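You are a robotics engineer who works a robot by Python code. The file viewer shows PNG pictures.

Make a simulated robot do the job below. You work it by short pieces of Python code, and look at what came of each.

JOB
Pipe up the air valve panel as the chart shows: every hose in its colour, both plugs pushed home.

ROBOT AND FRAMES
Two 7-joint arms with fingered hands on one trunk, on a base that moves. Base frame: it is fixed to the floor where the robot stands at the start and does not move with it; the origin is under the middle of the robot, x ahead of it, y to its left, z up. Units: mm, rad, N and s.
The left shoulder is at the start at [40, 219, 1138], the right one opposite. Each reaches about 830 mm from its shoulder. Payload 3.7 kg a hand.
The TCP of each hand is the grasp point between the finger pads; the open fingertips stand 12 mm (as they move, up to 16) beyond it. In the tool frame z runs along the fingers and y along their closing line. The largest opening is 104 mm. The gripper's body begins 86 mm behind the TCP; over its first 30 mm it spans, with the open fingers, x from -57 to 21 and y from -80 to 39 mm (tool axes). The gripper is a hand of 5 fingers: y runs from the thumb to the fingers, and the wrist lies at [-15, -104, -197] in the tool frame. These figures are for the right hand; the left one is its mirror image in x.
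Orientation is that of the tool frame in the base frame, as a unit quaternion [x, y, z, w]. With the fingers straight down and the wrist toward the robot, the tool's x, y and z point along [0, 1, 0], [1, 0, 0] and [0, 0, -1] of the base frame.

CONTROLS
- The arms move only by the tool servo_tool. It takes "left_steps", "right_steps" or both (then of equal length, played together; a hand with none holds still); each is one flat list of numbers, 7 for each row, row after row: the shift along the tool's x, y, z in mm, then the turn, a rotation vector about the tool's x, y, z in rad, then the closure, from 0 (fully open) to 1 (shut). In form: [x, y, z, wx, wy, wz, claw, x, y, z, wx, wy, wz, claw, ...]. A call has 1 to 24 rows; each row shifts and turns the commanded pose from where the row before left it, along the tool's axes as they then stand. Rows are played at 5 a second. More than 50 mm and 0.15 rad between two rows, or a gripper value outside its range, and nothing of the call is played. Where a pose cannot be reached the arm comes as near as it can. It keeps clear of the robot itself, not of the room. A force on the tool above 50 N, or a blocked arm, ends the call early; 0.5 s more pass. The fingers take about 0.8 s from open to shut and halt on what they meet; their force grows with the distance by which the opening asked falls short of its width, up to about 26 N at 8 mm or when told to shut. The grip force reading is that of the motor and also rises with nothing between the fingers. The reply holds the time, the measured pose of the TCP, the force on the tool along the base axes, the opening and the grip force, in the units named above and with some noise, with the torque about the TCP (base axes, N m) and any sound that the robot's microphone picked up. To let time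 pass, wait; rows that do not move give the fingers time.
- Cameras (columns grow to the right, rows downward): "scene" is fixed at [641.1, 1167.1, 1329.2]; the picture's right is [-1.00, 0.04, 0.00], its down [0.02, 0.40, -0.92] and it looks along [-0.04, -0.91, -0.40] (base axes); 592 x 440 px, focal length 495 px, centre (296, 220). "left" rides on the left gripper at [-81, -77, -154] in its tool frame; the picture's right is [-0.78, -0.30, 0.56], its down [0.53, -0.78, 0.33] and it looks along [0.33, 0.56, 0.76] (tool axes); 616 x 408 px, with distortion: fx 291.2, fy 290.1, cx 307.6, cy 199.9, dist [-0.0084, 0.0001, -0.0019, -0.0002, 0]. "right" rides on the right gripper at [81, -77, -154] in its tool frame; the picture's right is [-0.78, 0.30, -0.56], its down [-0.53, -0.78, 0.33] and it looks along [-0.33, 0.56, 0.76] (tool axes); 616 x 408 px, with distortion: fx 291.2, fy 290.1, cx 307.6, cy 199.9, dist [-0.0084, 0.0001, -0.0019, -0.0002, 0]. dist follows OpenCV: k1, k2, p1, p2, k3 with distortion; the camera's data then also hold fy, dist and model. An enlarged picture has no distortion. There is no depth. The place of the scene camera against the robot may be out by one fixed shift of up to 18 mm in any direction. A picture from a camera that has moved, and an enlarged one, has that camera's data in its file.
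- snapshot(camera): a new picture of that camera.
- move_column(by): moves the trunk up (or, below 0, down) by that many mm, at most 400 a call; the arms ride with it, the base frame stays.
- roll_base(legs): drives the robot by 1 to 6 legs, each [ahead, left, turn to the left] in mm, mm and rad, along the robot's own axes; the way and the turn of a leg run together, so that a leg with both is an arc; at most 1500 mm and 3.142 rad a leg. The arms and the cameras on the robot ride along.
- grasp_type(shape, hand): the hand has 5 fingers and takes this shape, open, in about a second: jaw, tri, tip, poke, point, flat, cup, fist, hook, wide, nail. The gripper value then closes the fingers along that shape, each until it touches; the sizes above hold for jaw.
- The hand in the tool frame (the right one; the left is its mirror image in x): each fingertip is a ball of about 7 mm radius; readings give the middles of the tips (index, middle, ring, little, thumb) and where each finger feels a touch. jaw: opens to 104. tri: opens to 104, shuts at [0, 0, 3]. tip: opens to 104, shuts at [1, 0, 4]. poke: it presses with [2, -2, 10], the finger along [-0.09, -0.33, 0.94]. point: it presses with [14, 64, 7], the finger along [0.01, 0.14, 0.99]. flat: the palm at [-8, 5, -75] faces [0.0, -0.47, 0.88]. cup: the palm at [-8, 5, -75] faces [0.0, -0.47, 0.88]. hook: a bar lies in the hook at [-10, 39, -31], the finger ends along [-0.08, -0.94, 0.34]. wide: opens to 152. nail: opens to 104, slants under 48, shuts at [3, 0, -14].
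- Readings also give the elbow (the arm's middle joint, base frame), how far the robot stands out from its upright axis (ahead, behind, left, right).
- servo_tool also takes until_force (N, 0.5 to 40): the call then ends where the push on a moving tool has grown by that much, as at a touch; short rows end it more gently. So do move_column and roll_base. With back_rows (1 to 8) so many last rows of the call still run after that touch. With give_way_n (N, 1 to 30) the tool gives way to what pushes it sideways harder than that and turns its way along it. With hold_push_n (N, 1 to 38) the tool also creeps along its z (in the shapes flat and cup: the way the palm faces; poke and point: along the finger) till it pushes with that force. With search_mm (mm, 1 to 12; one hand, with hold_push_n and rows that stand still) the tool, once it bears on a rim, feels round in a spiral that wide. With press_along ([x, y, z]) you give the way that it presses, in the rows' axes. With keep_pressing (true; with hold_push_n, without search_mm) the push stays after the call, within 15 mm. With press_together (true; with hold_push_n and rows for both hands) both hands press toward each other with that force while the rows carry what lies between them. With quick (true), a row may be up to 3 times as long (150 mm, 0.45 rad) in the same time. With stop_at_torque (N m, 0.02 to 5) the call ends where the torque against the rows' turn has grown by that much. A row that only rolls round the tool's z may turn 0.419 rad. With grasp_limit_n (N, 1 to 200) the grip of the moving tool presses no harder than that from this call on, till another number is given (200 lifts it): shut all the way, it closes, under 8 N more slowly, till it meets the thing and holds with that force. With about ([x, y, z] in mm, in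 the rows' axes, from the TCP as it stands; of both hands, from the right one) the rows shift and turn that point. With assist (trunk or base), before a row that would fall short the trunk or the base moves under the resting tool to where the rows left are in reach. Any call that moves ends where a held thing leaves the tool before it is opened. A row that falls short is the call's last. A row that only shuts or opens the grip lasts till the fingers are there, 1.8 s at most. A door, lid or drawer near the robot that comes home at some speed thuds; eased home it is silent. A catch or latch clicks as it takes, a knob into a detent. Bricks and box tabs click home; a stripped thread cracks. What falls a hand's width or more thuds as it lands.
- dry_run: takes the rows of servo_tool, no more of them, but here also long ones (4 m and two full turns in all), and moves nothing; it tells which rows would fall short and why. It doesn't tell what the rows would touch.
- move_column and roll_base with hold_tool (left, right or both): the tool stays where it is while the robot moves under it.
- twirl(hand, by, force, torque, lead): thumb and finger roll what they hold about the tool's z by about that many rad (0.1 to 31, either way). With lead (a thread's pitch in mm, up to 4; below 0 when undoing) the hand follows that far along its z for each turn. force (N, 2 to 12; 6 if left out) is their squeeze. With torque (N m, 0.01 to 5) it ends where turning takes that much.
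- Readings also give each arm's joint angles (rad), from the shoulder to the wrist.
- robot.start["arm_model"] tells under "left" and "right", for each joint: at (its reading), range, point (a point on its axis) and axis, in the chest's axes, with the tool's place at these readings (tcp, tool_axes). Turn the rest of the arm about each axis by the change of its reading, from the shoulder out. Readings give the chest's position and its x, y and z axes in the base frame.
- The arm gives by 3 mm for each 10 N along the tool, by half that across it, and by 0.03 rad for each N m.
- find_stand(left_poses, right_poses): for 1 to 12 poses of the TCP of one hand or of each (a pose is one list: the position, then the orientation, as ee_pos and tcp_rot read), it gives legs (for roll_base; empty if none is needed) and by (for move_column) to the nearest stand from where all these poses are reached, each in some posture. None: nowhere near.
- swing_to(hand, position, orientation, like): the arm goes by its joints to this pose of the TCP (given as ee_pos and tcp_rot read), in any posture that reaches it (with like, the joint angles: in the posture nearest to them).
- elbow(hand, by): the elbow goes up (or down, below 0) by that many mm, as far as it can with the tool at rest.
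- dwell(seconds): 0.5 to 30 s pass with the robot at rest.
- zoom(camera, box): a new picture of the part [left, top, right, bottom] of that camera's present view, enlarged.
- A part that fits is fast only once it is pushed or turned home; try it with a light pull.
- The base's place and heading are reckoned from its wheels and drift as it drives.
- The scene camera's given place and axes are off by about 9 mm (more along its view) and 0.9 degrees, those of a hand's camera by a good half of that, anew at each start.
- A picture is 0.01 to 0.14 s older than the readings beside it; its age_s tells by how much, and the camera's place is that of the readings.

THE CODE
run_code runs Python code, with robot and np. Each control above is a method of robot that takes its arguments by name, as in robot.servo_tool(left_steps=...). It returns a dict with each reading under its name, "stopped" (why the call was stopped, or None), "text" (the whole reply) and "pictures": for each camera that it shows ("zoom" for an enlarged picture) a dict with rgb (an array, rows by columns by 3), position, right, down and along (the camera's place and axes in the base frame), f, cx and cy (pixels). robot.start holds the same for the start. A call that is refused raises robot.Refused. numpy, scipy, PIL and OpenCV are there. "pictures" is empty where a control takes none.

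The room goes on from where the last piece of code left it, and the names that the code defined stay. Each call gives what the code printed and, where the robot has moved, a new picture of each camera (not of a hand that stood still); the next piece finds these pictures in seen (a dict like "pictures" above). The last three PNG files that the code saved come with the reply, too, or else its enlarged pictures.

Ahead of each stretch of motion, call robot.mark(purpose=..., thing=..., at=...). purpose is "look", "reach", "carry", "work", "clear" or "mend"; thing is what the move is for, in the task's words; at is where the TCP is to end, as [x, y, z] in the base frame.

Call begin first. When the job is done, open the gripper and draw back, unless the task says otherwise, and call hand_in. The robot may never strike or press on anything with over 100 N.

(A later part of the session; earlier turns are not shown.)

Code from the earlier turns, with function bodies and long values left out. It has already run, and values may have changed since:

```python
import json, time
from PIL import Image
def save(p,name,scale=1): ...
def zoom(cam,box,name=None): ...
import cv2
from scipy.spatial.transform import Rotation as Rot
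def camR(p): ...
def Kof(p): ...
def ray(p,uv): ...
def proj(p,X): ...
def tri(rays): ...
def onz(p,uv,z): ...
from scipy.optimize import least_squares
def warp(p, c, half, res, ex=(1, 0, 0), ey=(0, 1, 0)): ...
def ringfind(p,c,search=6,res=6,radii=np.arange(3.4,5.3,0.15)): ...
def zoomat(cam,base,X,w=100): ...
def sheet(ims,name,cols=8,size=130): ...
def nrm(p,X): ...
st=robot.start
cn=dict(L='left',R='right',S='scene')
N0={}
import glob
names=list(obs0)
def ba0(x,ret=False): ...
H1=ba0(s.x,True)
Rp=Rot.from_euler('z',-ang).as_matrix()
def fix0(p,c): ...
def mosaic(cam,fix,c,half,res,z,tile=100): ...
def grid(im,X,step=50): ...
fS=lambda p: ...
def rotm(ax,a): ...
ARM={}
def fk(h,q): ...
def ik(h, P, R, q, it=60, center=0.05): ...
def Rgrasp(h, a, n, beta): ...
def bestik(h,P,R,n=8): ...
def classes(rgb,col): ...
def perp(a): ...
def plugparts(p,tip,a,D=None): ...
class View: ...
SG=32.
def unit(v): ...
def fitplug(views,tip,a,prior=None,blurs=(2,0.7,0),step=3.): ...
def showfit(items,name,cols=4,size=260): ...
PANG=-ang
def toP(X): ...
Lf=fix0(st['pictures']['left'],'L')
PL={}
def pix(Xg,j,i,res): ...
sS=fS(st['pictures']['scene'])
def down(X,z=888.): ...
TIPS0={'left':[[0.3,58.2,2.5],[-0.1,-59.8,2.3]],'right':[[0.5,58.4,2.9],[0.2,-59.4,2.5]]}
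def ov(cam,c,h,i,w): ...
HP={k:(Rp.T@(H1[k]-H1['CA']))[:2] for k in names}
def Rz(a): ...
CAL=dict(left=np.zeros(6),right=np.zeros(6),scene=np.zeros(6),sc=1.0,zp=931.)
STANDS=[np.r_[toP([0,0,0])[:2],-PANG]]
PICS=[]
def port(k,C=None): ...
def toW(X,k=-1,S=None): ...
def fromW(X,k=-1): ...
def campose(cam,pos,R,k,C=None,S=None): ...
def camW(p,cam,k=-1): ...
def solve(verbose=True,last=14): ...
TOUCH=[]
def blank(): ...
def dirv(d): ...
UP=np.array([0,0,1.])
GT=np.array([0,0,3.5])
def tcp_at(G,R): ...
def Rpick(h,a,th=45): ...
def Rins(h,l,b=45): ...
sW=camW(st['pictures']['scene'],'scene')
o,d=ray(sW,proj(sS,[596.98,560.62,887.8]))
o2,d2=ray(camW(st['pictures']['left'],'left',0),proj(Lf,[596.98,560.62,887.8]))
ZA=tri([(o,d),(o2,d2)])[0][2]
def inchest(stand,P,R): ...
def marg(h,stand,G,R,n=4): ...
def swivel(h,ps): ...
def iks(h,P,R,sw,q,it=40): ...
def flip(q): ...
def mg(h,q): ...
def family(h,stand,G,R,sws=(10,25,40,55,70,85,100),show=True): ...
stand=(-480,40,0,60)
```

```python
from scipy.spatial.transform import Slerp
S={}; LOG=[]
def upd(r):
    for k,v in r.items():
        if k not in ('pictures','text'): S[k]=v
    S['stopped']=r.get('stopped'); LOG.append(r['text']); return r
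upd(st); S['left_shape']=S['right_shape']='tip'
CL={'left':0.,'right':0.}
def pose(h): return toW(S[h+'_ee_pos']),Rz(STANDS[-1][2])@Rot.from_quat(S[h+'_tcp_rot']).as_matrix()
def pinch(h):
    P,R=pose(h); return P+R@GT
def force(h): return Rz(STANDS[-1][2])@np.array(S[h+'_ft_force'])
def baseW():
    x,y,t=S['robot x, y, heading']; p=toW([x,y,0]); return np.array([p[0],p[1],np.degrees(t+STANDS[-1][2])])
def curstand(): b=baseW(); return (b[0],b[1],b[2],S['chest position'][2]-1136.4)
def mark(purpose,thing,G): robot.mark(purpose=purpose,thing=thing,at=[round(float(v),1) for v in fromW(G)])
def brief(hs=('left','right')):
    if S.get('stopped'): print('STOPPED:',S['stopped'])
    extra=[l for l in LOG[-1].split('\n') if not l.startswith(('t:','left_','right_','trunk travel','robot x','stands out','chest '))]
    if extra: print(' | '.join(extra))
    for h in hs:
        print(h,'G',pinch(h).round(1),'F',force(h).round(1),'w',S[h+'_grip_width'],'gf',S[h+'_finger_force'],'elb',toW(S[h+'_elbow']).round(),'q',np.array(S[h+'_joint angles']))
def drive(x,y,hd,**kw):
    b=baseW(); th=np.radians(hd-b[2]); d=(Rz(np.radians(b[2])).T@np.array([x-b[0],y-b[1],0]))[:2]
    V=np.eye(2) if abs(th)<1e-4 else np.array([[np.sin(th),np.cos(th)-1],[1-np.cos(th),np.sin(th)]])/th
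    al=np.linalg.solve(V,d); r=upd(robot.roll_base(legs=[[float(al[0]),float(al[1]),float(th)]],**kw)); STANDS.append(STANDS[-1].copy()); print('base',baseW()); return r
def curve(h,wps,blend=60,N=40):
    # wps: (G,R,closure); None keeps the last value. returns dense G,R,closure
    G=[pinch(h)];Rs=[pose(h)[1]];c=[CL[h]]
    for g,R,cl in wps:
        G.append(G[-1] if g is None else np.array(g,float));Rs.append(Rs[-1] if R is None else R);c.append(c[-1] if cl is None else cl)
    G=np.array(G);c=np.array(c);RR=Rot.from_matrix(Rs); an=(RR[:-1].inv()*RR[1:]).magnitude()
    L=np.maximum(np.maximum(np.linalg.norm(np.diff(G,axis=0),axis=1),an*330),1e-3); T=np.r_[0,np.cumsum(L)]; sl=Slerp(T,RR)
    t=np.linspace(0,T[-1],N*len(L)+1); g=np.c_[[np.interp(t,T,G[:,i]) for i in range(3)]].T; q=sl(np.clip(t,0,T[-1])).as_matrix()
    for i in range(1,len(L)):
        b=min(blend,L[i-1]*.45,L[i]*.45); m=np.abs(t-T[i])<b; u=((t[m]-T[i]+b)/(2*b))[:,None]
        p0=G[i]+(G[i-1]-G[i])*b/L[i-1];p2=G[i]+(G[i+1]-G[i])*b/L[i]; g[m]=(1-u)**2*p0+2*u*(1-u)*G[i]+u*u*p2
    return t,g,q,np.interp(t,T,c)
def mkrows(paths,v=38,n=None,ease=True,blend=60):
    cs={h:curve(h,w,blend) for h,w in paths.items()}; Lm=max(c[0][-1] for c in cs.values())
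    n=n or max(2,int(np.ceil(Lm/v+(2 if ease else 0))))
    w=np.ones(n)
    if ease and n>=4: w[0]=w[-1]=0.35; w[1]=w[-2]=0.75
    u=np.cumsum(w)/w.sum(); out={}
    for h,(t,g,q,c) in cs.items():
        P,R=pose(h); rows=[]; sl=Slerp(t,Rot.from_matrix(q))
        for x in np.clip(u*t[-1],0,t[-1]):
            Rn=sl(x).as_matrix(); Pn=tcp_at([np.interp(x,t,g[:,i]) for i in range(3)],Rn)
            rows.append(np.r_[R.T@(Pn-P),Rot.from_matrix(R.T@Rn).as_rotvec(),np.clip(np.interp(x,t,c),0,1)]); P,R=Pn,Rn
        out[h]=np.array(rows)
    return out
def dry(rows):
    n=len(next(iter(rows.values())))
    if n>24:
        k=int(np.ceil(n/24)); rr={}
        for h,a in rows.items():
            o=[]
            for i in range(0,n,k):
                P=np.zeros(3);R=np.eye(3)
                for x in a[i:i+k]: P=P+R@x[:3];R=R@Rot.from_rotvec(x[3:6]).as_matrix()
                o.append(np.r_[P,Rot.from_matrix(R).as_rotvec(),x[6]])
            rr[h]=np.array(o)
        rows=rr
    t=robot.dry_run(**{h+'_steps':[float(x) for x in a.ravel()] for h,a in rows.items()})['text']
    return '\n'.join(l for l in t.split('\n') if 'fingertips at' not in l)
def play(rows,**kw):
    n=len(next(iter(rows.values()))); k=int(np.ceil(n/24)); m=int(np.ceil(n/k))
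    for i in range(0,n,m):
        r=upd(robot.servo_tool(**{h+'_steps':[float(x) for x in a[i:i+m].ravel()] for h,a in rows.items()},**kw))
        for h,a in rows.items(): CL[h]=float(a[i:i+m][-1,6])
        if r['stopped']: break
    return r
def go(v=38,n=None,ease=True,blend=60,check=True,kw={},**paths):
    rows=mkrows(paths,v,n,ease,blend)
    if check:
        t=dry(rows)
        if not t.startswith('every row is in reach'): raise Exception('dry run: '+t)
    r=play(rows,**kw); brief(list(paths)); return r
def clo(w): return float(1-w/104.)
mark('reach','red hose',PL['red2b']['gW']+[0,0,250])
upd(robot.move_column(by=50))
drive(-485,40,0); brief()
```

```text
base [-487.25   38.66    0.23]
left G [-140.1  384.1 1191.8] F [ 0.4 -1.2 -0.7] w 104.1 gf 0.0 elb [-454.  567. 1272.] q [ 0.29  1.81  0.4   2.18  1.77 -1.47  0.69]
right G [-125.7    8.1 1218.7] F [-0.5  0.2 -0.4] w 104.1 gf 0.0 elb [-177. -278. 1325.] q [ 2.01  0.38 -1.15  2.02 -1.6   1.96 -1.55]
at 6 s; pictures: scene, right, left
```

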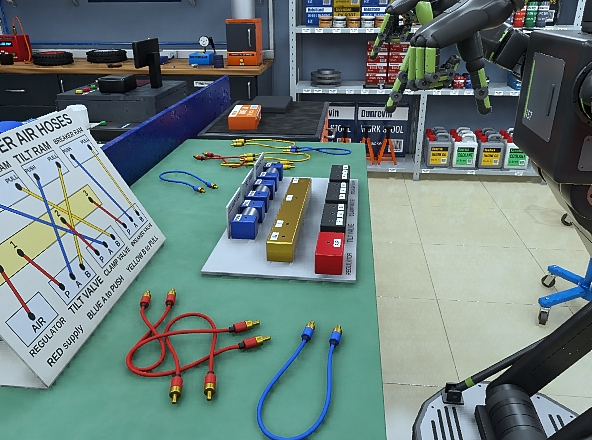

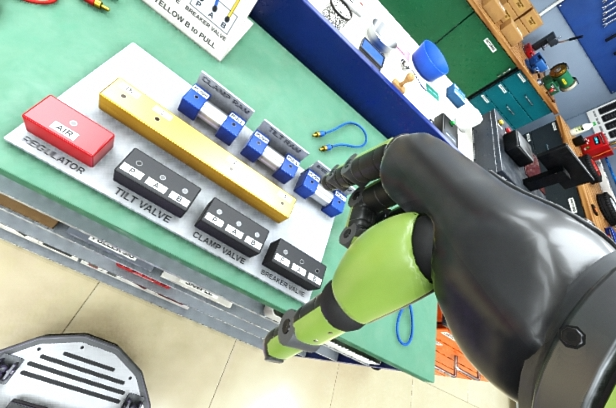

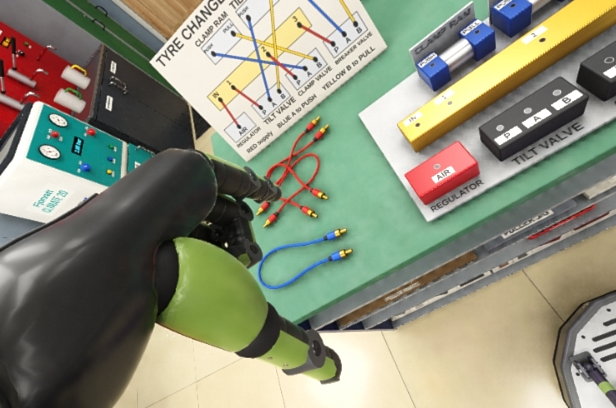

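```python
DONE=set()
def snap(cam): return robot.snapshot(camera=cam)['pictures'][cam]
def observe(cam,search=7,keep=False,show=None,thr=6.,only=None):
    base=snap(cam); bw=camW(base,cam); obs=[];ims=[];ds=[]
    for k in (only or names):
        if k in DONE: continue
        X=port(k); c=camR(bw)@(X-bw['position'])
        if c[2]<60 or abs(c[0]/c[2])>1.02 or abs(c[1]/c[2])>0.66 or (bw['position'][2]-X[2])/np.linalg.norm(c)<0.25: continue
        p=camW(zoomat(cam,bw,X,float(np.clip(291/c[2]*(2*search+30)*2,100,300))),cam)
        P,s,r,vis=ringfind(p,X,search=search,radii=np.arange(3.7,4.25,0.15)); ims.append((f'{k} {s:.1f}',vis))
        if s>thr: obs.append(('port',k,nrm(p,P),0.0004)); ds.append(P-X)
    if show and ims: sheet(ims,show,10,100)
    else: blank()
    if len(obs)>=1:
        ds=np.array(ds); med=np.median(ds,0); ok=np.linalg.norm(ds-med,axis=1)<3.5; obs=[o for o,k in zip(obs,ok) if k]
        print(cam,'ports',len(obs),'offset',med[:2],'spread',ds[ok].std(0)[:2])
        if len(obs)>=2: PICS.append(dict(cam=cam,stand=len(STANDS)-1,pos=np.array(base['position'],float),R=camR(base),obs=obs,keep=keep))
        return {o[1]:d for o,d in zip(obs,ds[ok])}
    print(cam,'no ports'); return {}
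observe('left',9,True,'a.png'); observe('right',9,True,'b.png'); solve()
```

```text
left ports 8 offset [ 0.49 -4.64] spread [0.41 0.31]
right ports 20 offset [ 1.75 -4.84] spread [0.35 0.52]
left [ 7.27 -4.62  1.89 -0.26 -0.67 -0.05] +- [1.02 0.82 0.86]
right [-2.31  2.98  0.26 -0.43 -0.47  0.11] +- [0.97 0.9  0.92]
scene [14.98  3.79 11.21  0.06  1.21  0.17] +- [2.61 1.16 3.27]
scale 0.9869 zp 931.9 +- 1.1 stand [-496.02 -184.91    8.45] cost 17.1
(1, 'right', 19, 1.2, array([ 0.12,  0.2 , -1.03,  0.06,  1.16, -0.16]))
(2, 'scene', 24, 0.4, array([0., 0., 0., 0., 0., 0.]))
(3, 'left', 8, 0.8, array([ 0.23,  0.18,  0.25,  1.09,  0.1 , -0.28]))
(4, 'right', 20, 0.8, array([-0.23, -0.18,  0.9 , -0.05, -0.79,  0.06]))
at 6 s; pictures: a.png, b.png
```

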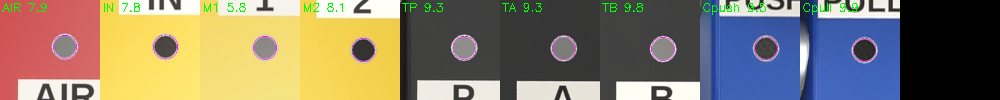

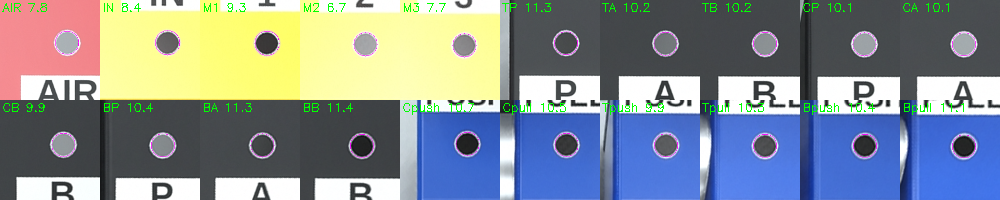

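```python
def getview(cam,col,tip,a,occl=True,w=1,pad=14,base=None):
    base=base or snap(cam); bw=camW(base,cam); c=tip-a*22; d=np.linalg.norm(c-bw['position'])
    p=camW(zoomat(cam,bw,c,float(np.clip(bw['f']/d*(46+2*pad)*1.7,98,330))),cam)
    return View(p,col,tip,a,occl,w,pad)
def locate(col,tip,a,cams,prior=None,name='a.png',occl=True,pad=14,blurs=(2,0.7,0),step=3.):
    tip=np.array(tip,float);a=unit(a); vs=[getview(c,col,tip,a,occl,1,pad) for c in cams]
    t,aa,s=fitplug(vs,tip,a,prior,blurs,step); showfit([(c,v,t,aa) for c,v in zip(cams,vs)],name,size=300)
    print('tip',t.round(1),'a',aa.round(3),'G',(t-aa*SG).round(1),'az %.0f'%(np.degrees(np.arctan2(aa[1],aa[0]))%360),'scores',[round(v.score(t,aa)) for v in vs])
    locate.vs=vs
    return t,aa
SG=31.
t,a=locate('red',PL['red2b']['tW'],PL['red2b']['aW'],['scene','left'])
G=t-a*SG; Rg=Rpick('left',a*[1,1,0])
rows=mkrows(dict(left=[(G+[0,0,60]-a*10,Rg,clo(30))])); print(len(rows['left']),dry(rows))
```

```text
tip [117.7 614.4 889.5] a [-0.23  0.97  0.01] G [125.  584.3 889.1] az 103 scores [367, 404]
13 left hand would fall short: row 13 (row 13: joint 1, 2 at its end (1 is at the shoulder); short by 9.0 mm and 0.017 rad; another posture of the arm reaches the last pose; with assist the robot looks for a place from which the rows are in reach)
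at 6 s; pictures: scene, a.png
```

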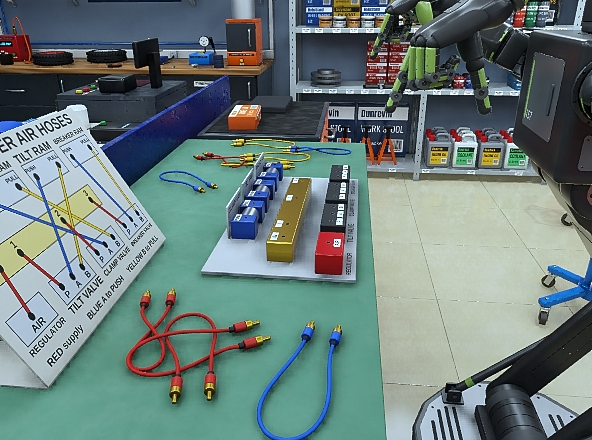

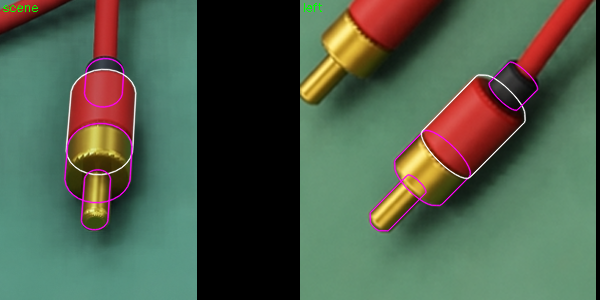

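```python
def chestW():
    C=np.array(S['chest axes']).T; return toW(S['chest position']),Rz(STANDS[-1][2])@C
def posture(h,G,R,sw=60):
    cp,cR=chestW(); P=cR.T@(tcp_at(G,R)-cp); q=np.array([.7,.4,-.4,1.5,.3,-1.3,1.])
    for s in np.linspace(30,sw,3):
        q,ok,ps=iks(h,P,cR.T@R,np.radians(s),q)
        if q[5]>0: q=flip(q)
    return q,ok
def jpath(h,q1,n=7):
    cp,cR=chestW(); q0=np.array(S[h+'_joint angles'])
    for u in np.linspace(0,1,n):
        p,R,ps,_=fk(h,q0+(q1-q0)*u); print('   tcp',(cR@p+cp).round(),'wrist',(cR@ps[5]+cp).round(),'elbow',(cR@ps[3]+cp).round())
def swing(h,G,R,q):
    r=upd(robot.swing_to(hand=h,position=[float(v) for v in fromW(tcp_at(G,R))],orientation=[float(v) for v in Rot.from_matrix(Rz(STANDS[-1][2]).T@R).as_quat()],like=[float(v) for v in q])); brief([h]); return r
q,ok=posture('left',G+[0,0,70]-a*10,Rg,60); print(q,ok); jpath('left',q)
Gr=np.array([-60,130,1010.]); q2,ok=posture('right',Gr,Rins('right',250),65); print(q2,ok); jpath('right',q2,9)
blank()
```

```text
[ 1.03  0.74 -0.8   1.15  0.15 -1.37  0.19] True
   tcp [-143.  386. 1197.] wrist [-247.  401. 1394.] elbow [-454.  570. 1272.]
   tcp [ -85.  468. 1182.] wrist [-212.  472. 1367.] elbow [-439.  580. 1216.]
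   tcp [ -38.  538. 1135.] wrist [-167.  522. 1317.] elbow [-412.  579. 1165.]
   tcp [   3.  583. 1069.] wrist [-113.  542. 1256.] elbow [-373.  566. 1123.]
   tcp [  43.  599. 1006.] wrist [ -53.  529. 1196.] elbow [-328.  542. 1092.]
   tcp [ 83. 593. 965.] wrist [   5.  486. 1146.] elbow [-279.  509. 1076.]
   tcp [128. 572. 962.] wrist [  56.  422. 1112.] elbow [-231.  467. 1074.]
[ 1.1   0.32 -1.32  2.21  0.3  -1.61  2.22] True
   tcp [-128.   11. 1223.] wrist [-233.   -4. 1421.] elbow [-177. -275. 1324.]
   tcp [-193.  111. 1193.] wrist [-212.    1. 1386.] elbow [-162. -272. 1292.]
   tcp [-254.  180. 1222.] wrist [-197.    5. 1350.] elbow [-151. -270. 1259.]
   tcp [-264.  217. 1280.] wrist [-187.    9. 1313.] elbow [-144. -267. 1224.]
   tcp [-219.  230. 1315.] wrist [-182.   13. 1276.] elbow [-141. -264. 1189.]
   tcp [-147.  228. 1300.] wrist [-183.   16. 1240.] elbow [-142. -262. 1154.]
   tcp [ -82.  214. 1231.] wrist [-187.   18. 1205.] elbow [-147. -259. 1119.]
   tcp [ -49.  183. 1127.] wrist [-197.   21. 1172.] elbow [-157. -257. 1085.]
   tcp [ -61.  128. 1012.] wrist [-210.   22. 1141.] elbow [-170. -254. 1052.]
at 6 s; pictures: z.png
```

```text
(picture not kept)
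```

```python
mark('reach','red hose',G+[0,0,70]-a*10)
swing('left',G+[0,0,70]-a*10,Rg,q)
print(Rot.from_matrix(pose('left')[1].T@Rg).as_rotvec())
t1,a1=locate('red',t,a,['left','scene'])
```

```text
left G [127.  573.8 958.8] F [ 0.3 -0.3 -0.5] w 104.1 gf 0.0 elb [-232.  468. 1074.] q [ 1.01  0.74 -0.78  1.17  0.13 -1.37  0.18]
[ 0. -0. -0.]
tip [119.6 610.9 886.8] a [-0.26  0.97 -0.  ] G [127.6 581.  886.9] az 105 scores [268, 286]
at 9 s; pictures: scene, left, a.png
```

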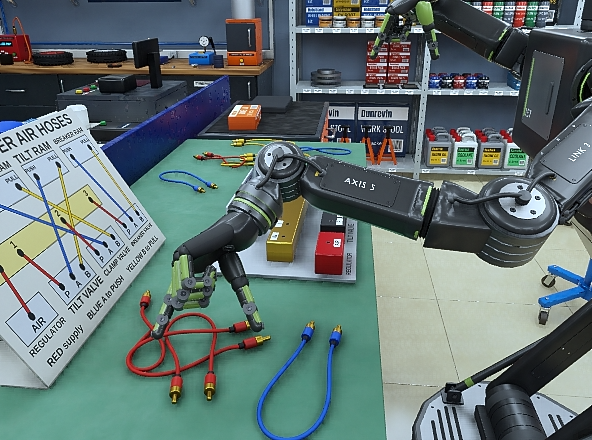

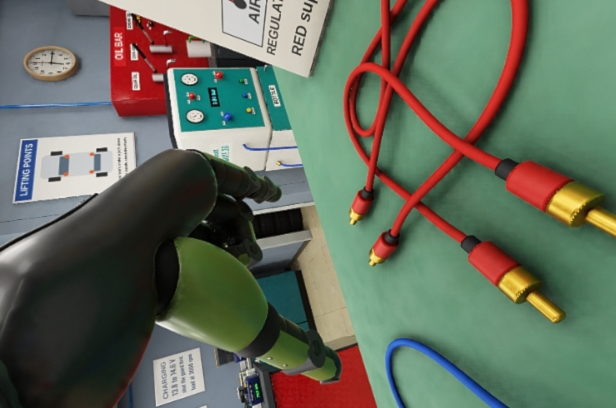

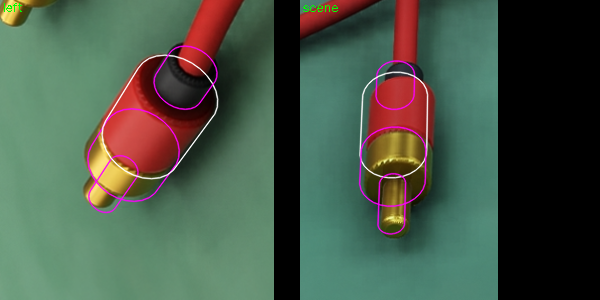

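```python
def tipsW(h):
    P,R=pose(h); f=np.array(S[h+'_fingertips']); return [P+R@f[0],P+R@f[4]]
TV={}
def tipview(cam,h,w,i=None):
    X=tipsW(h); base=snap(cam); c=np.mean(X,0) if i is None else X[i]
    q=camW(zoomat(cam,camW(base,cam),c,w),cam); im=np.clip((q['rgb']/255.)**0.65*255,0,255).astype(np.uint8)
    for x in X:
        uv=proj(q,x); cv2.circle(im,tuple(int(v*16) for v in uv),int(16*7*q['f']/((x-q['position'])@q['along'])),(255,0,255),1,cv2.LINE_AA,4)
    TV[(cam,h,i)]=q; H,W=im.shape[:2]; u=int(np.clip(proj(q,c)[0],H//2,W-H//2)); return im[:,u-H//2:u+H//2]
sheet([('S0',tipview('scene','left',60,0)),('S1',tipview('scene','left',60,1)),('L0',tipview('left','left',110,0)),('L1',tipview('left','left',110,1))],'a.png',4,300)
print(S['left_fingertips'],S['chest position'],S['chest axes'],S['robot x, y, heading'])
cp,cR=chestW(); p_,R_,_,_=fk('left',S['left_joint angles']); print(cR@p_+cp,pose('left')[0])
vs=locate.vs
def onplane(z,w=30): return lambda t,a: w*((t-a*25)[2]-z)**2+3000*a[2]**2
for v in vs:
    tt,aa,s=fitplug([v],t1,a1,onplane(889.3)); print(tt,aa,tt-aa*SG,s)
tt,aa,s=fitplug([vs[0]],t1,a1); print('free',tt,aa,tt-aa*SG,s)
```

```text
[[0.5, 57.8, 2.3], [9.1, -3.6, -47.2], [24.9, -7.5, -54.7], [35.7, -7.7, -60.7], [-0.1, -60.9, 2.3]] [45.7, 226.2, 1189.6] [[0.9896, -0.1441, -0.0025], [0.1441, 0.9896, -0.0013], [0.0027, 0.0009, 1.0]] [40.9, 223.6, -0.141]
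[127.21 571.02 962.45] [127.61 571.35 961.3 ]
[120.6  607.09 889.02] [-0.22  0.97 -0.01] [127.54 576.88 889.24] 302.0206170380895
[117.64 614.62 889.39] [-0.23  0.97  0.  ] [124.88 584.48 889.28] 373.91258054754815
free [121.33 615.64 884.93] [-0.25  0.97  0.02] [129.   585.61 884.22] 314.7627179783951
at 9 s; pictures: a.png
```

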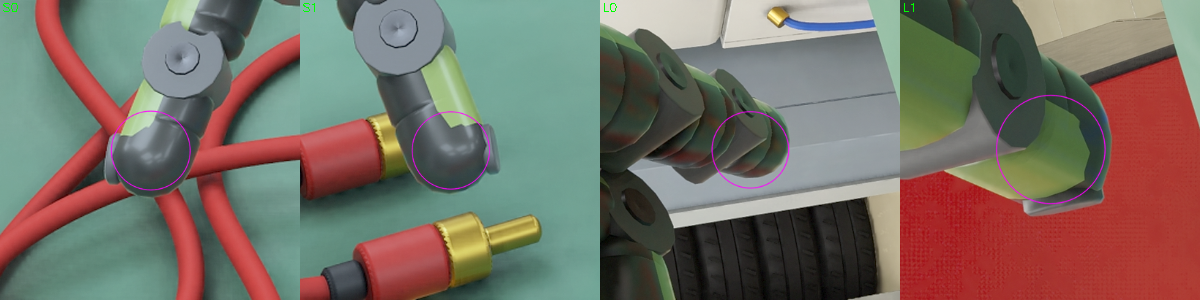

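```python
vA=vs[0]; G=np.array([127.5,582,887.]); Rg=Rpick('left',dirv(104))
mark('reach','red hose',G)
go(left=[(G+[0,0,24],Rg,clo(32))],n=5)
vB=getview('left','red',t1,a1); vS=getview('scene','red',t1,a1)
tt,aa,s=fitplug([vA,vB],t1,a1); print('2 views',tt,aa,tt-aa*SG,s)
t2,a2,s=fitplug([vB],t1,a1); print('free',t2,a2,t2-a2*SG,s)
sheet([('A',vA.draw(tt,aa)),('B',vB.draw(tt,aa)),('S',tipview('scene','left',60)),('L',tipview('left','left',160))],'a.png',4,300); print(S['left_fingertips'])
```

```text
left joints allow a turn about the tool's z of: [1.047, -1.047]
left G [128.2 582.7 910.4] F [-0.5 -0.3  1.1] w 36.0 gf 3.5 elb [-232.  458. 1057.] q [ 0.96  0.7  -0.78  1.07  0.09 -1.28  0.25]
2 views [121.75 612.53 886.17] [-0.22  0.97  0.  ] [128.67 582.31 886.09] 464.4324864969136
free [125.95 662.66 871.  ] [-0.33  0.94  0.09] [136.33 633.57 868.32] 171.09688464506172
[[-0.3, 24.3, 4.4], [9.1, -3.6, -47.2], [24.9, -7.5, -54.7], [35.7, -7.7, -60.7], [-0.5, -28.2, 3.3]]
at 11 s; pictures: scene, left, a.png
```

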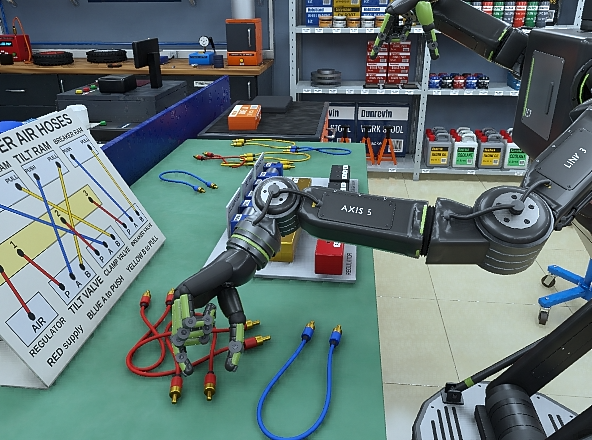

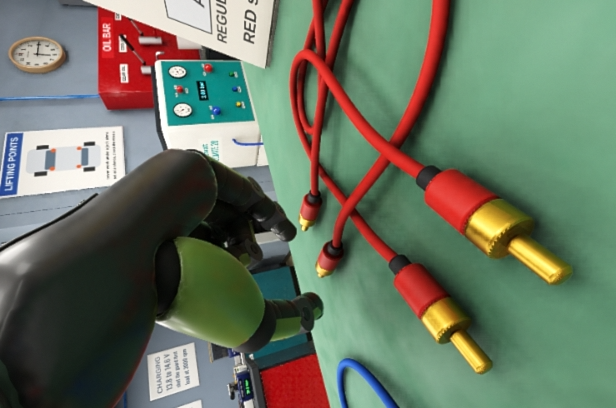

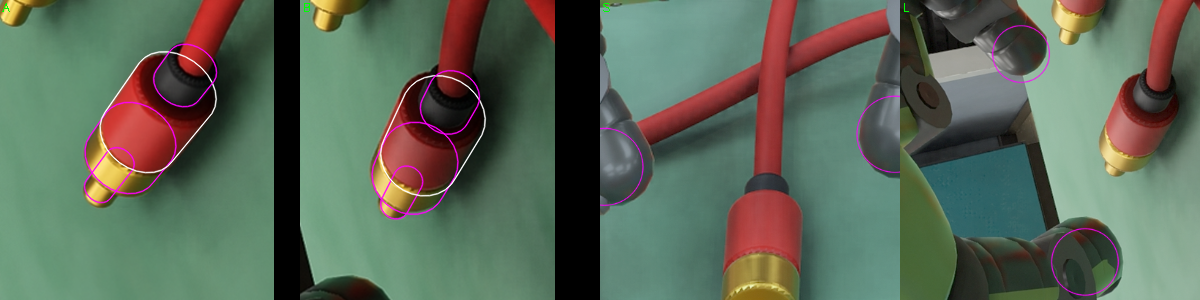

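```python
r=go(left=[(np.array([128.3,582.5,882.5]),Rg,clo(32))],n=10,ease=False,kw=dict(until_force=2.5)); print(r['text'])
sheet([('S',tipview('scene','left',90)),('L',tipview('left','left',160))],'a.png',4,350)
```

```text
STOPPED: stopped in row 10 (left hand): the force on the tool changed by as much as was asked; the commanded pose now lies on the row's line, as far along as the tool got
left joints allow a turn about the tool's z of: [1.047, -1.047] | stopped in row 10 (left hand): the force on the tool changed by as much as was asked; the commanded pose now lies on the row's line, as far along as the tool got
left G [128.8 581.9 887.8] F [-0.1 -0.   1.3] w 32.8 gf 0.1 elb [-237.  457. 1049.] q [ 0.93  0.69 -0.79  1.04  0.07 -1.23  0.28]
t: 13.1
left_ee_pos: [731.0, 664.2, 890.3]
left_tcp_rot: [0.621, 0.685, 0.258, -0.282]
left_ft_force: [-0.1, 0.0, 1.3]
left_torque: [0.0, -0.01, -0.01]
left_grip_width: 32.8
left_finger_force: 0.1
left_shape: tip
left_fingertips: [[-0.2, 22.5, 3.8], [9.1, -3.6, -47.2], [24.9, -7.5, -54.7], [36.6, -8.6, -61.9], [1.0, -24.0, 2.4]]
left_joint angles: [0.925, 0.689, -0.785, 1.04, 0.065, -1.229, 0.281]
left_elbow: [350.6, 597.1, 1049.4]
right_ee_pos: [394.1, 142.2, 1222.1]
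right_tcp_rot: [0.756, 0.654, -0.001, -0.001]
right_ft_force: [-0.1, 0.4, -0.7]
right_torque: [0.0, 0.02, -0.01]
right_grip_width: 104.1
right_finger_force: 0.1
right_shape: tip
right_fingertips: [[0.3, 58.7, 2.1], [-9.5, -4.5, -47.2], [-25.1, -7.6, -55.2], [-36.1, -7.8, -60.4], [-0.3, -59.8, 2.3]]
right_joint angles: [2.009, 0.38, -1.152, 2.028, -1.6, 1.96, -1.541]
right_elbow: [299.7, -139.1, 1325.6]
left joints allow a turn about the tool's z of: [1.047, -1.047]
trunk travel left (down, up): [-427.0, 44.0]
robot x, y, heading: [40.9, 223.6, -0.141]
stands out: [673.0, 324.0, 554.0, 387.0]
chest position: [45.8, 226.1, 1189.6]
chest axes: [[0.9896, -0.1441, -0.0026], [0.1441, 0.9896, -0.0012], [0.0027, 0.0009, 1.0]]
stopped in row 10 (left hand): the force on the tool changed by as much as was asked; the commanded pose now lies on the row's line, as far along as the tool got
at 13 s; pictures: scene, left, a.png
```

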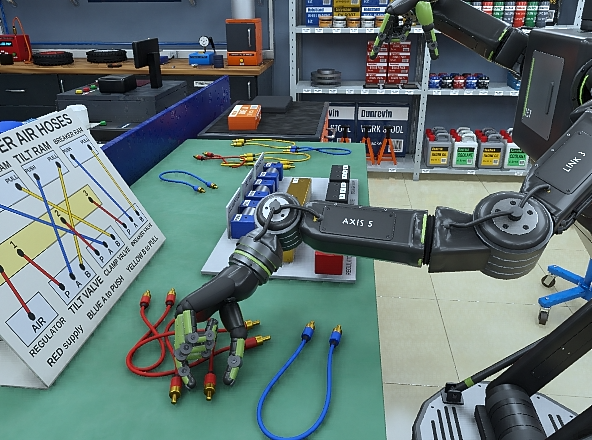

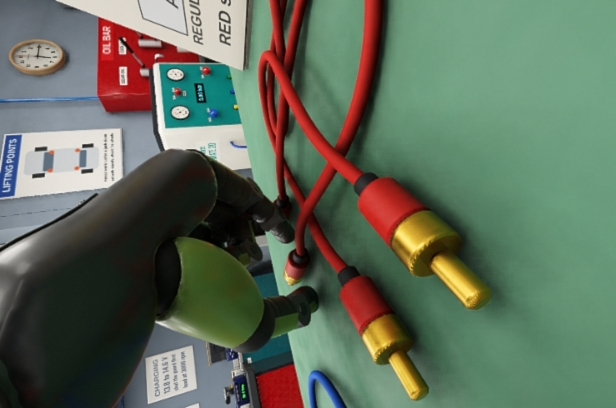

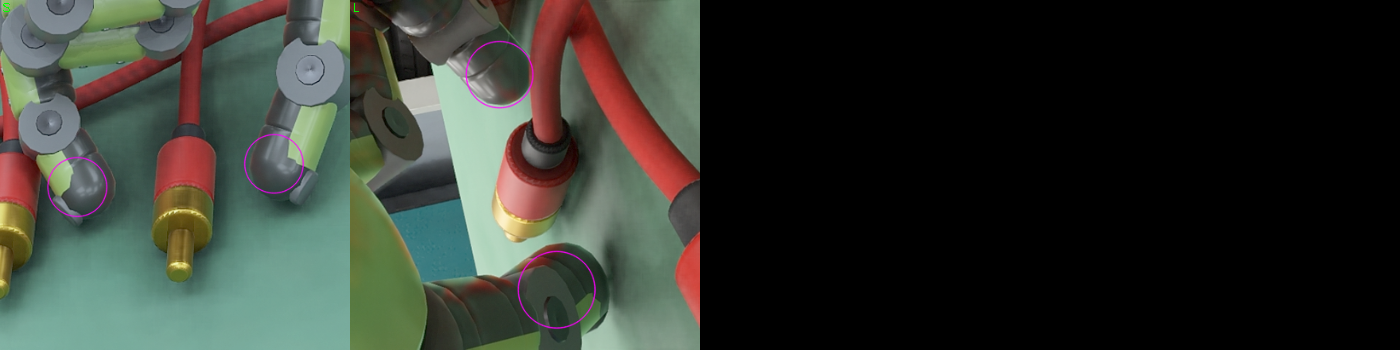

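```python
def grip(h,c=1.0,d=(0,0,0),n=1,**kw):
    R=pose(h)[1]; rows=np.zeros((n,7)); rows[0,:3]=R.T@np.array(d,float); rows[:,6]=c
    r=play({h:rows},**kw); brief([h]); return r
mark('reach','red hose',pinch('left'))
r=grip('left',1.0,n=2); print([l for l in r['text'].split('\n') if 'left' in l and ('finger' in l or 'touch' in l)])
sheet([('S',tipview('scene','left',90)),('L',tipview('left','left',160))],'a.png',2,350)
```

```text
left joints allow a turn about the tool's z of: [1.047, -1.047]
left G [128.8 582.1 888.2] F [ 0.6 -0.3  1.7] w 16.0 gf 0.0 elb [-237.  457. 1049.] q [ 0.93  0.69 -0.79  1.04  0.07 -1.23  0.28]
['left_finger_force: 0.0', 'left_fingertips: [[0.7, 13.9, 3.9], [9.1, -3.6, -47.2], [24.9, -7.5, -54.7], [36.6, -8.6, -61.9], [-0.2, -17.9, 2.8]]', 'left_touch: [[-2.4, 16.1, 12.9], -, -, -, -]']
at 14 s; pictures: scene, left, a.png
```

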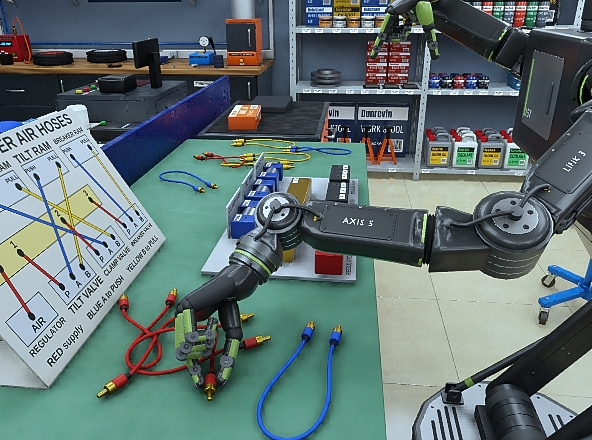

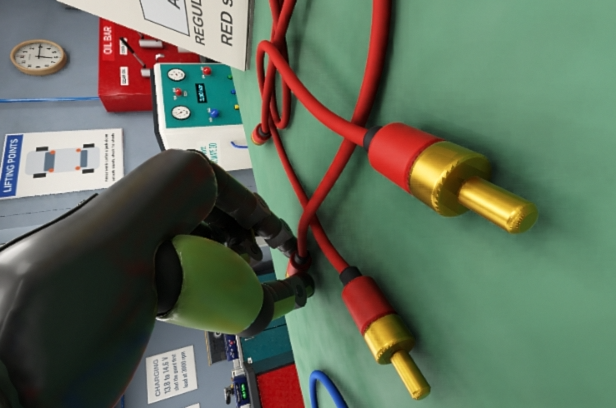

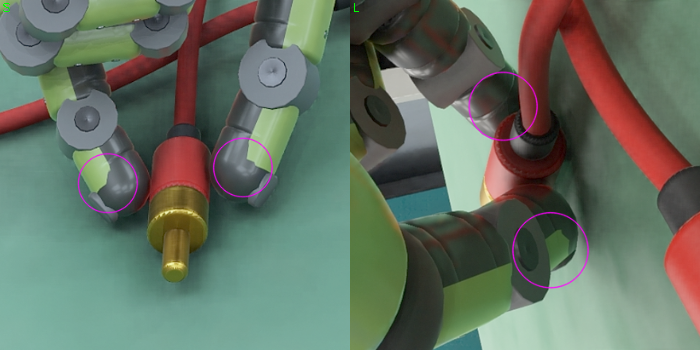

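```python
r=upd(robot.dwell(seconds=0.5)); brief(['left']); print([l for l in r['text'].split('\n') if 'left' in l and ('finger' in l or 'touch' in l)])
zoom('scene',[85,275,285,423],'b.png')
sheet([('S',tipview('scene','left',90)),('L',tipview('left','left',160))],'a.png',2,350)
```

```text
left G [128.4 582.  889.1] F [ 1.3 -0.6  3.4] w 5.4 gf 26.1 elb [-237.  457. 1049.] q [ 0.93  0.69 -0.79  1.04  0.07 -1.23  0.28]
['left_finger_force: 26.1', 'left_fingertips: [[-1.1, 9.2, 3.4], [9.1, -2.7, -55.5], [23.4, -7.6, -61.1], [36.3, -7.9, -67.7], [0.7, -11.9, 2.9]]', 'left_touch: [[-2.2, 6.9, 5.0], -, -, -, [0.3, -7.8, 2.3]]']
at 15 s; pictures: scene, b.png, a.png
```

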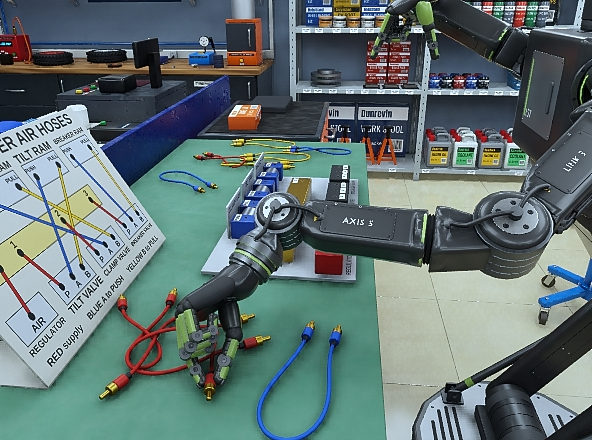

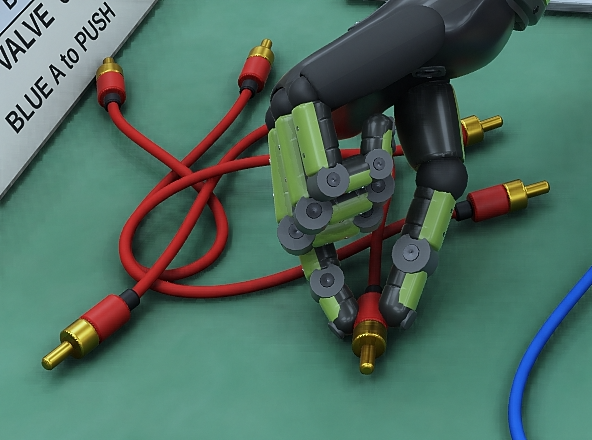

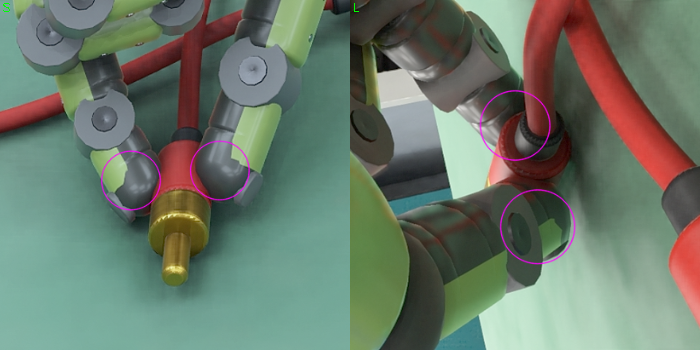

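```python
G=pinch('left'); R0=pose('left')[1]
mark('carry','red hose',G+[-20,20,130])
r=go(left=[(G+[0,0,30],None,None),(G+[-20,20,130],None,None)],v=22)
def touches(h): return [l for l in LOG[-1].split('\n') if l.startswith(h) and ('fingertips' in l or 'touch' in l)]
print(touches('left'))
zoom('scene',[60,200,330,400],'b.png')
sheet([('S',tipview('scene','left',90)),('L',tipview('left','left',160))],'a.png',2,350)
```

```text
left joints allow a turn about the tool's z of: [1.222, -1.396]
left G [ 108.1  602.4 1018.7] F [-0.   0.3 -0.6] w 7.5 gf 12.0 elb [-243.  483. 1092.] q [ 1.05  0.82 -0.69  1.26  0.18 -1.45  0.07]
['left_fingertips: [[-1.9, 8.5, 4.1], [9.1, -2.0, -59.2], [25.3, -3.5, -64.7], [37.1, -6.1, -70.7], [-0.4, -13.4, 2.9]]', 'left_touch: [[-3.0, 5.5, 4.5], -, -, -, [-2.7, -8.3, 3.8]]']
at 18 s; pictures: scene, left, b.png, a.png
```

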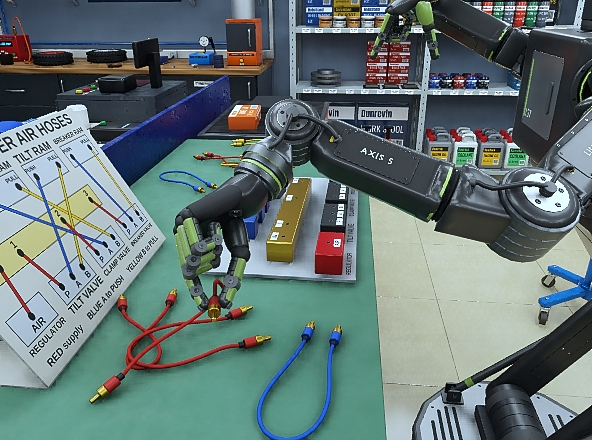

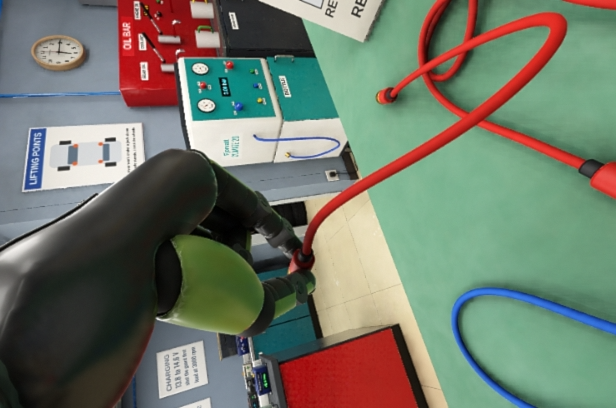

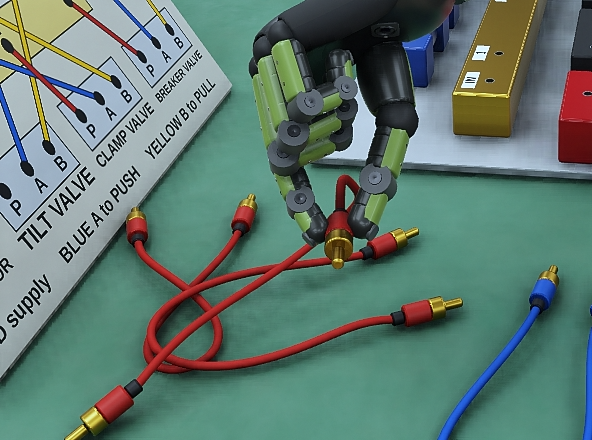

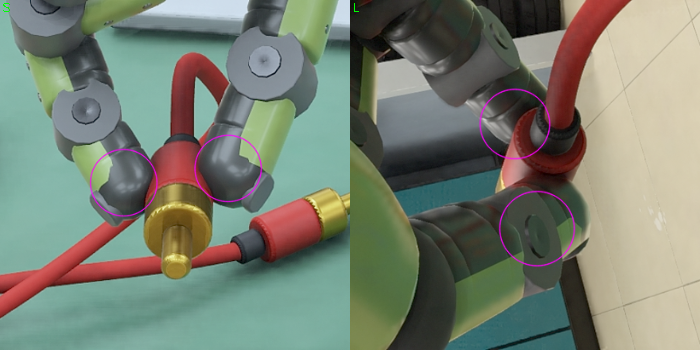

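```python
INH={}
def inhand_guess(h):
    if h in INH: return INH[h]
    a=np.array([0.707 if h=='left' else -0.707,0,0.707]); return GT+[0,-1,0]+a*SG,a
def plugW(h):
    P,R=pose(h); t,a=inhand_guess(h); return P+R@t,R@a
def setinhand(h,t,a):
    P,R=pose(h); INH[h]=(R.T@(t-P),R.T@a); tt,aa=INH[h]; s=(tt-GT)@aa
    print(h,'in hand: tip',tt.round(1),'a',aa.round(3),'beta %.1f'%np.degrees(np.arctan2(abs(aa[0]),aa[2])),'s %.1f'%s,'axis off',(tt-aa*s-GT).round(1))
t,a=plugW('left'); t,a=locate('red',t,a,['scene','left']); setinhand('left',t,a)
for v in locate.vs:
    tt,aa,s=fitplug([v],t,a,blurs=(0.7,0),step=1.5); print(tt,aa,s)
pS=camW(snap('scene'),'scene'); pL=camW(snap('left'),'left')
def redmask(p): g,c,d,l=classes(p['rgb'],'red'); return c
pts=[(306,250),(312,228),(335,203),(380,176),(430,148),(480,112),(530,65),(558,32),(545,20),(500,30),(450,54),(420,72),(395,92)]
pz=camW(zoom('scene',[60,200,330,400]),'scene'); im=pz['rgb'].copy()
for n,uv in enumerate(pts):
    o,d=ray(pL,uv); s_=np.arange(40,400,10); q=proj(pz,o+s_[:,None]*d)
    if n in (3,5,7,9):
        for s0,x in zip(s_,q): cv2.circle(im,(int(x[0]),int(x[1])),2 if s0%50 else 4,[(255,255,0),(0,255,255),(255,255,255),(255,0,255)][(n-3)//2],-1)
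Image.fromarray(im).save('b.png')
```

```text
tip [  98.1  629.2 1013.8] a [-0.28  0.96 -0.01] G [ 107.   599.4 1014.1] az 107 scores [259, -43]
left in hand: tip [16.7 -3.2 27. ] a [ 0.7  -0.04  0.71] beta 44.7 s 28.6 axis off [-3.3 -1.9  3.2]
[  98.16  629.78 1014.5 ] [-0.25  0.97  0.02] 279.84105125144674
[ 119.74  639.85 1003.11] [ 0.2   0.96 -0.19] 60.62635079089505
at 18 s; pictures: a.png, b.png
```

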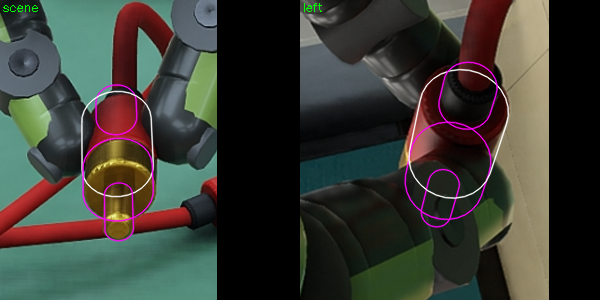

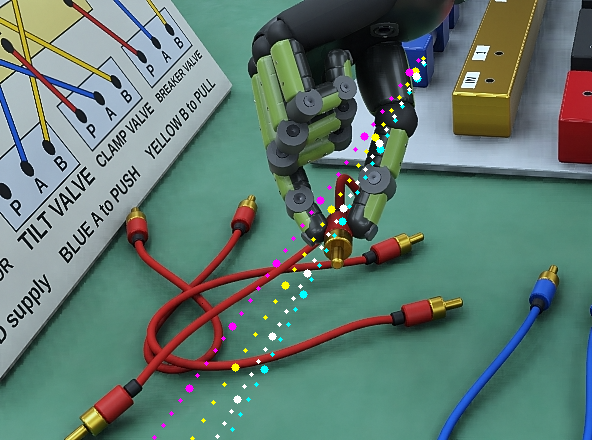

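```python
R1=Rgrasp('left',dirv(100),unit([-0.6,0,0.8]),np.pi/4)
G1=np.array([70,520,1330.])
print(posture('left',G1,R1))
mark('carry','red hose',G1)
r=go(left=[(np.array([110,590,1170.]),None,None),(G1,R1,None)],v=22)
print(touches('left'))
zoom('scene',[60,0,400,400],'b.png')
```

```text
(array([ 1.57,  0.94, -0.87,  1.72,  0.18, -1.65,  0.28]), np.True_)
left joints allow a turn about the tool's z of: [2.269, -2.269]
left G [  70.6  521.8 1330.6] F [-1.2 -0.3 -0.3] w 7.7 gf 11.2 elb [-229.  489. 1174.] q [ 1.41  0.83 -0.61  1.72  0.04 -1.67  0.12]
['left_fingertips: [[-1.9, 8.5, 4.1], [9.1, -2.0, -59.2], [25.3, -3.5, -64.7], [37.1, -6.1, -70.7], [-2.8, -13.1, 2.8]]', 'left_touch: [[-3.2, 5.5, 5.3], -, -, -, [-2.8, -8.9, 4.1]]']
at 23 s; pictures: scene, left, b.png
```

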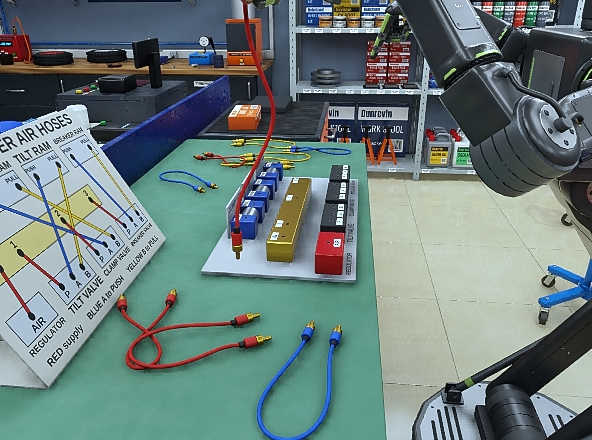

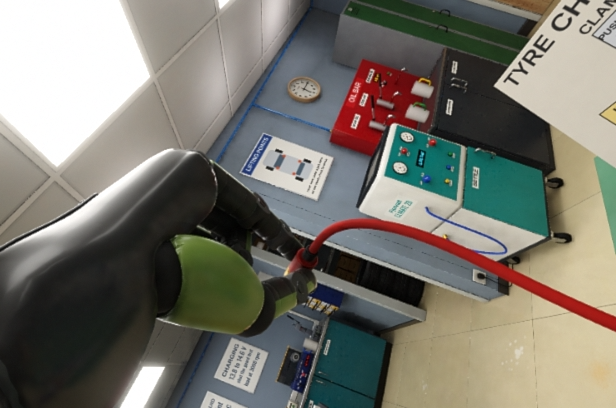

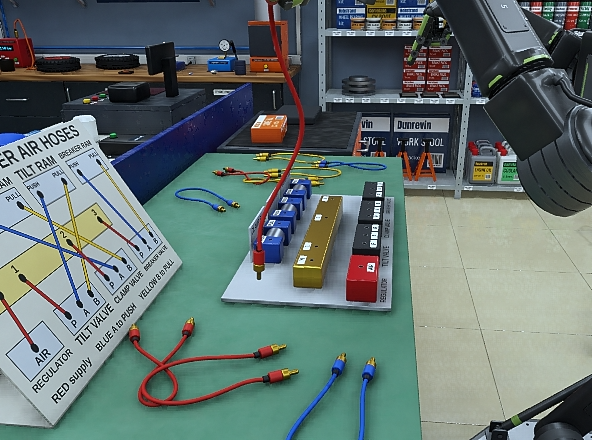

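```python
ims=[]
for i in range(8):
    r=robot.zoom(camera='scene',box=[170,150,330,300]); p=r['pictures']['zoom']; ims.append((str(i),p['rgb'][:,76:516])); time.sleep(0.15)
sheet(ims,'a.png',4,250); save(snap('right'),'b.png')
```

```text
at 24 s; pictures: a.png, b.png
```

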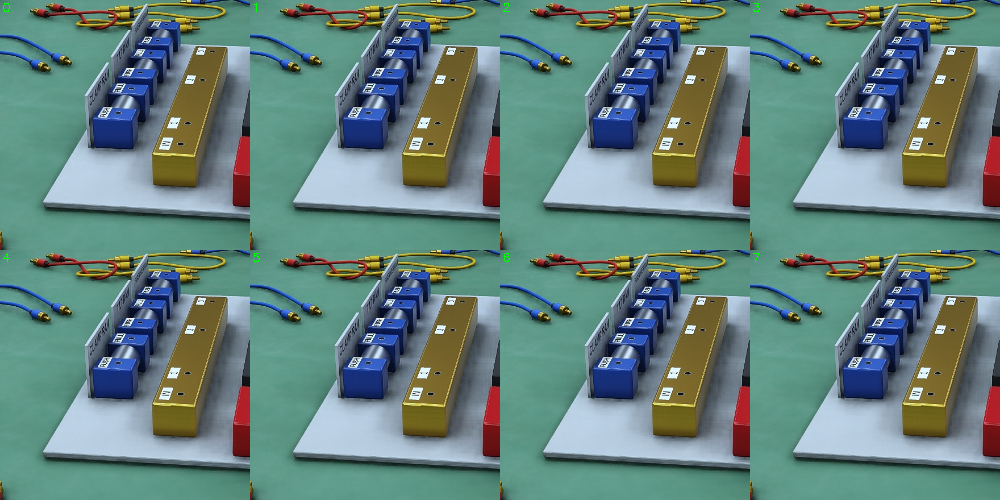

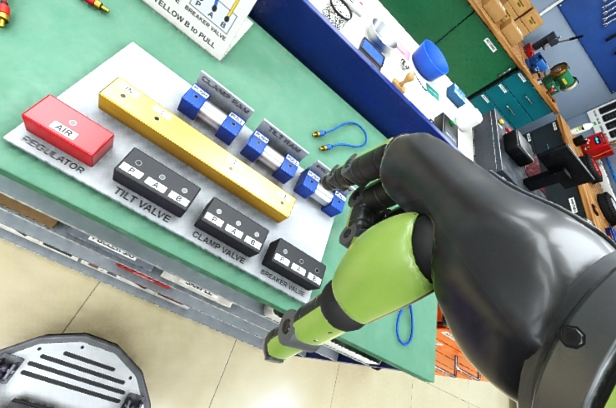

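```python
save(snap('scene'),'a.png'); save(snap('left'),'b.png')
```

```text
at 24 s; pictures: a.png, b.png
```

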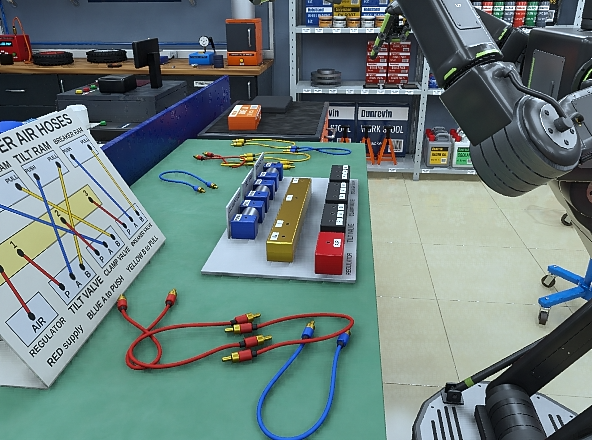

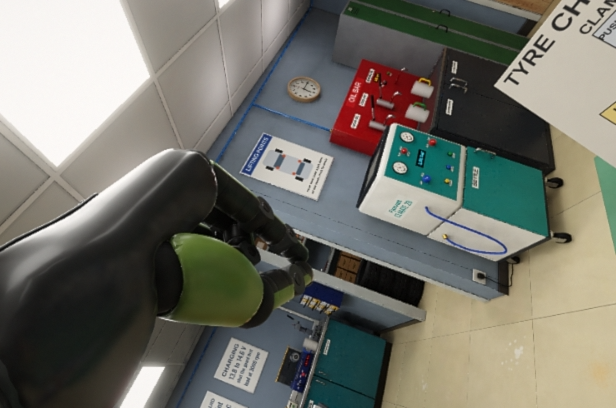

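```python
fs=sorted(glob.glob('pics/*left*')); print(fs[-16:])
ls=[f for f in fs if f.endswith('.png')]
sheet([(f[5:],np.array(Image.open(f).convert('RGB'))[210:320,240:350]) for f in ls[-10:]],'a.png',5,220)
zoom('scene',[200,285,370,411],'b.png')
```

```text
['pics/208_left.json', 'pics/208_left.png', 'pics/210_left.json', 'pics/210_left.png', 'pics/216_left.json', 'pics/216_left.png', 'pics/218_left.json', 'pics/218_left.png', 'pics/221_left.json', 'pics/221_left.png', 'pics/224_left.json', 'pics/224_left.png', 'pics/229_left.json', 'pics/229_left.png', 'pics/240_left.json', 'pics/240_left.png']
at 24 s; pictures: a.png, b.png
```

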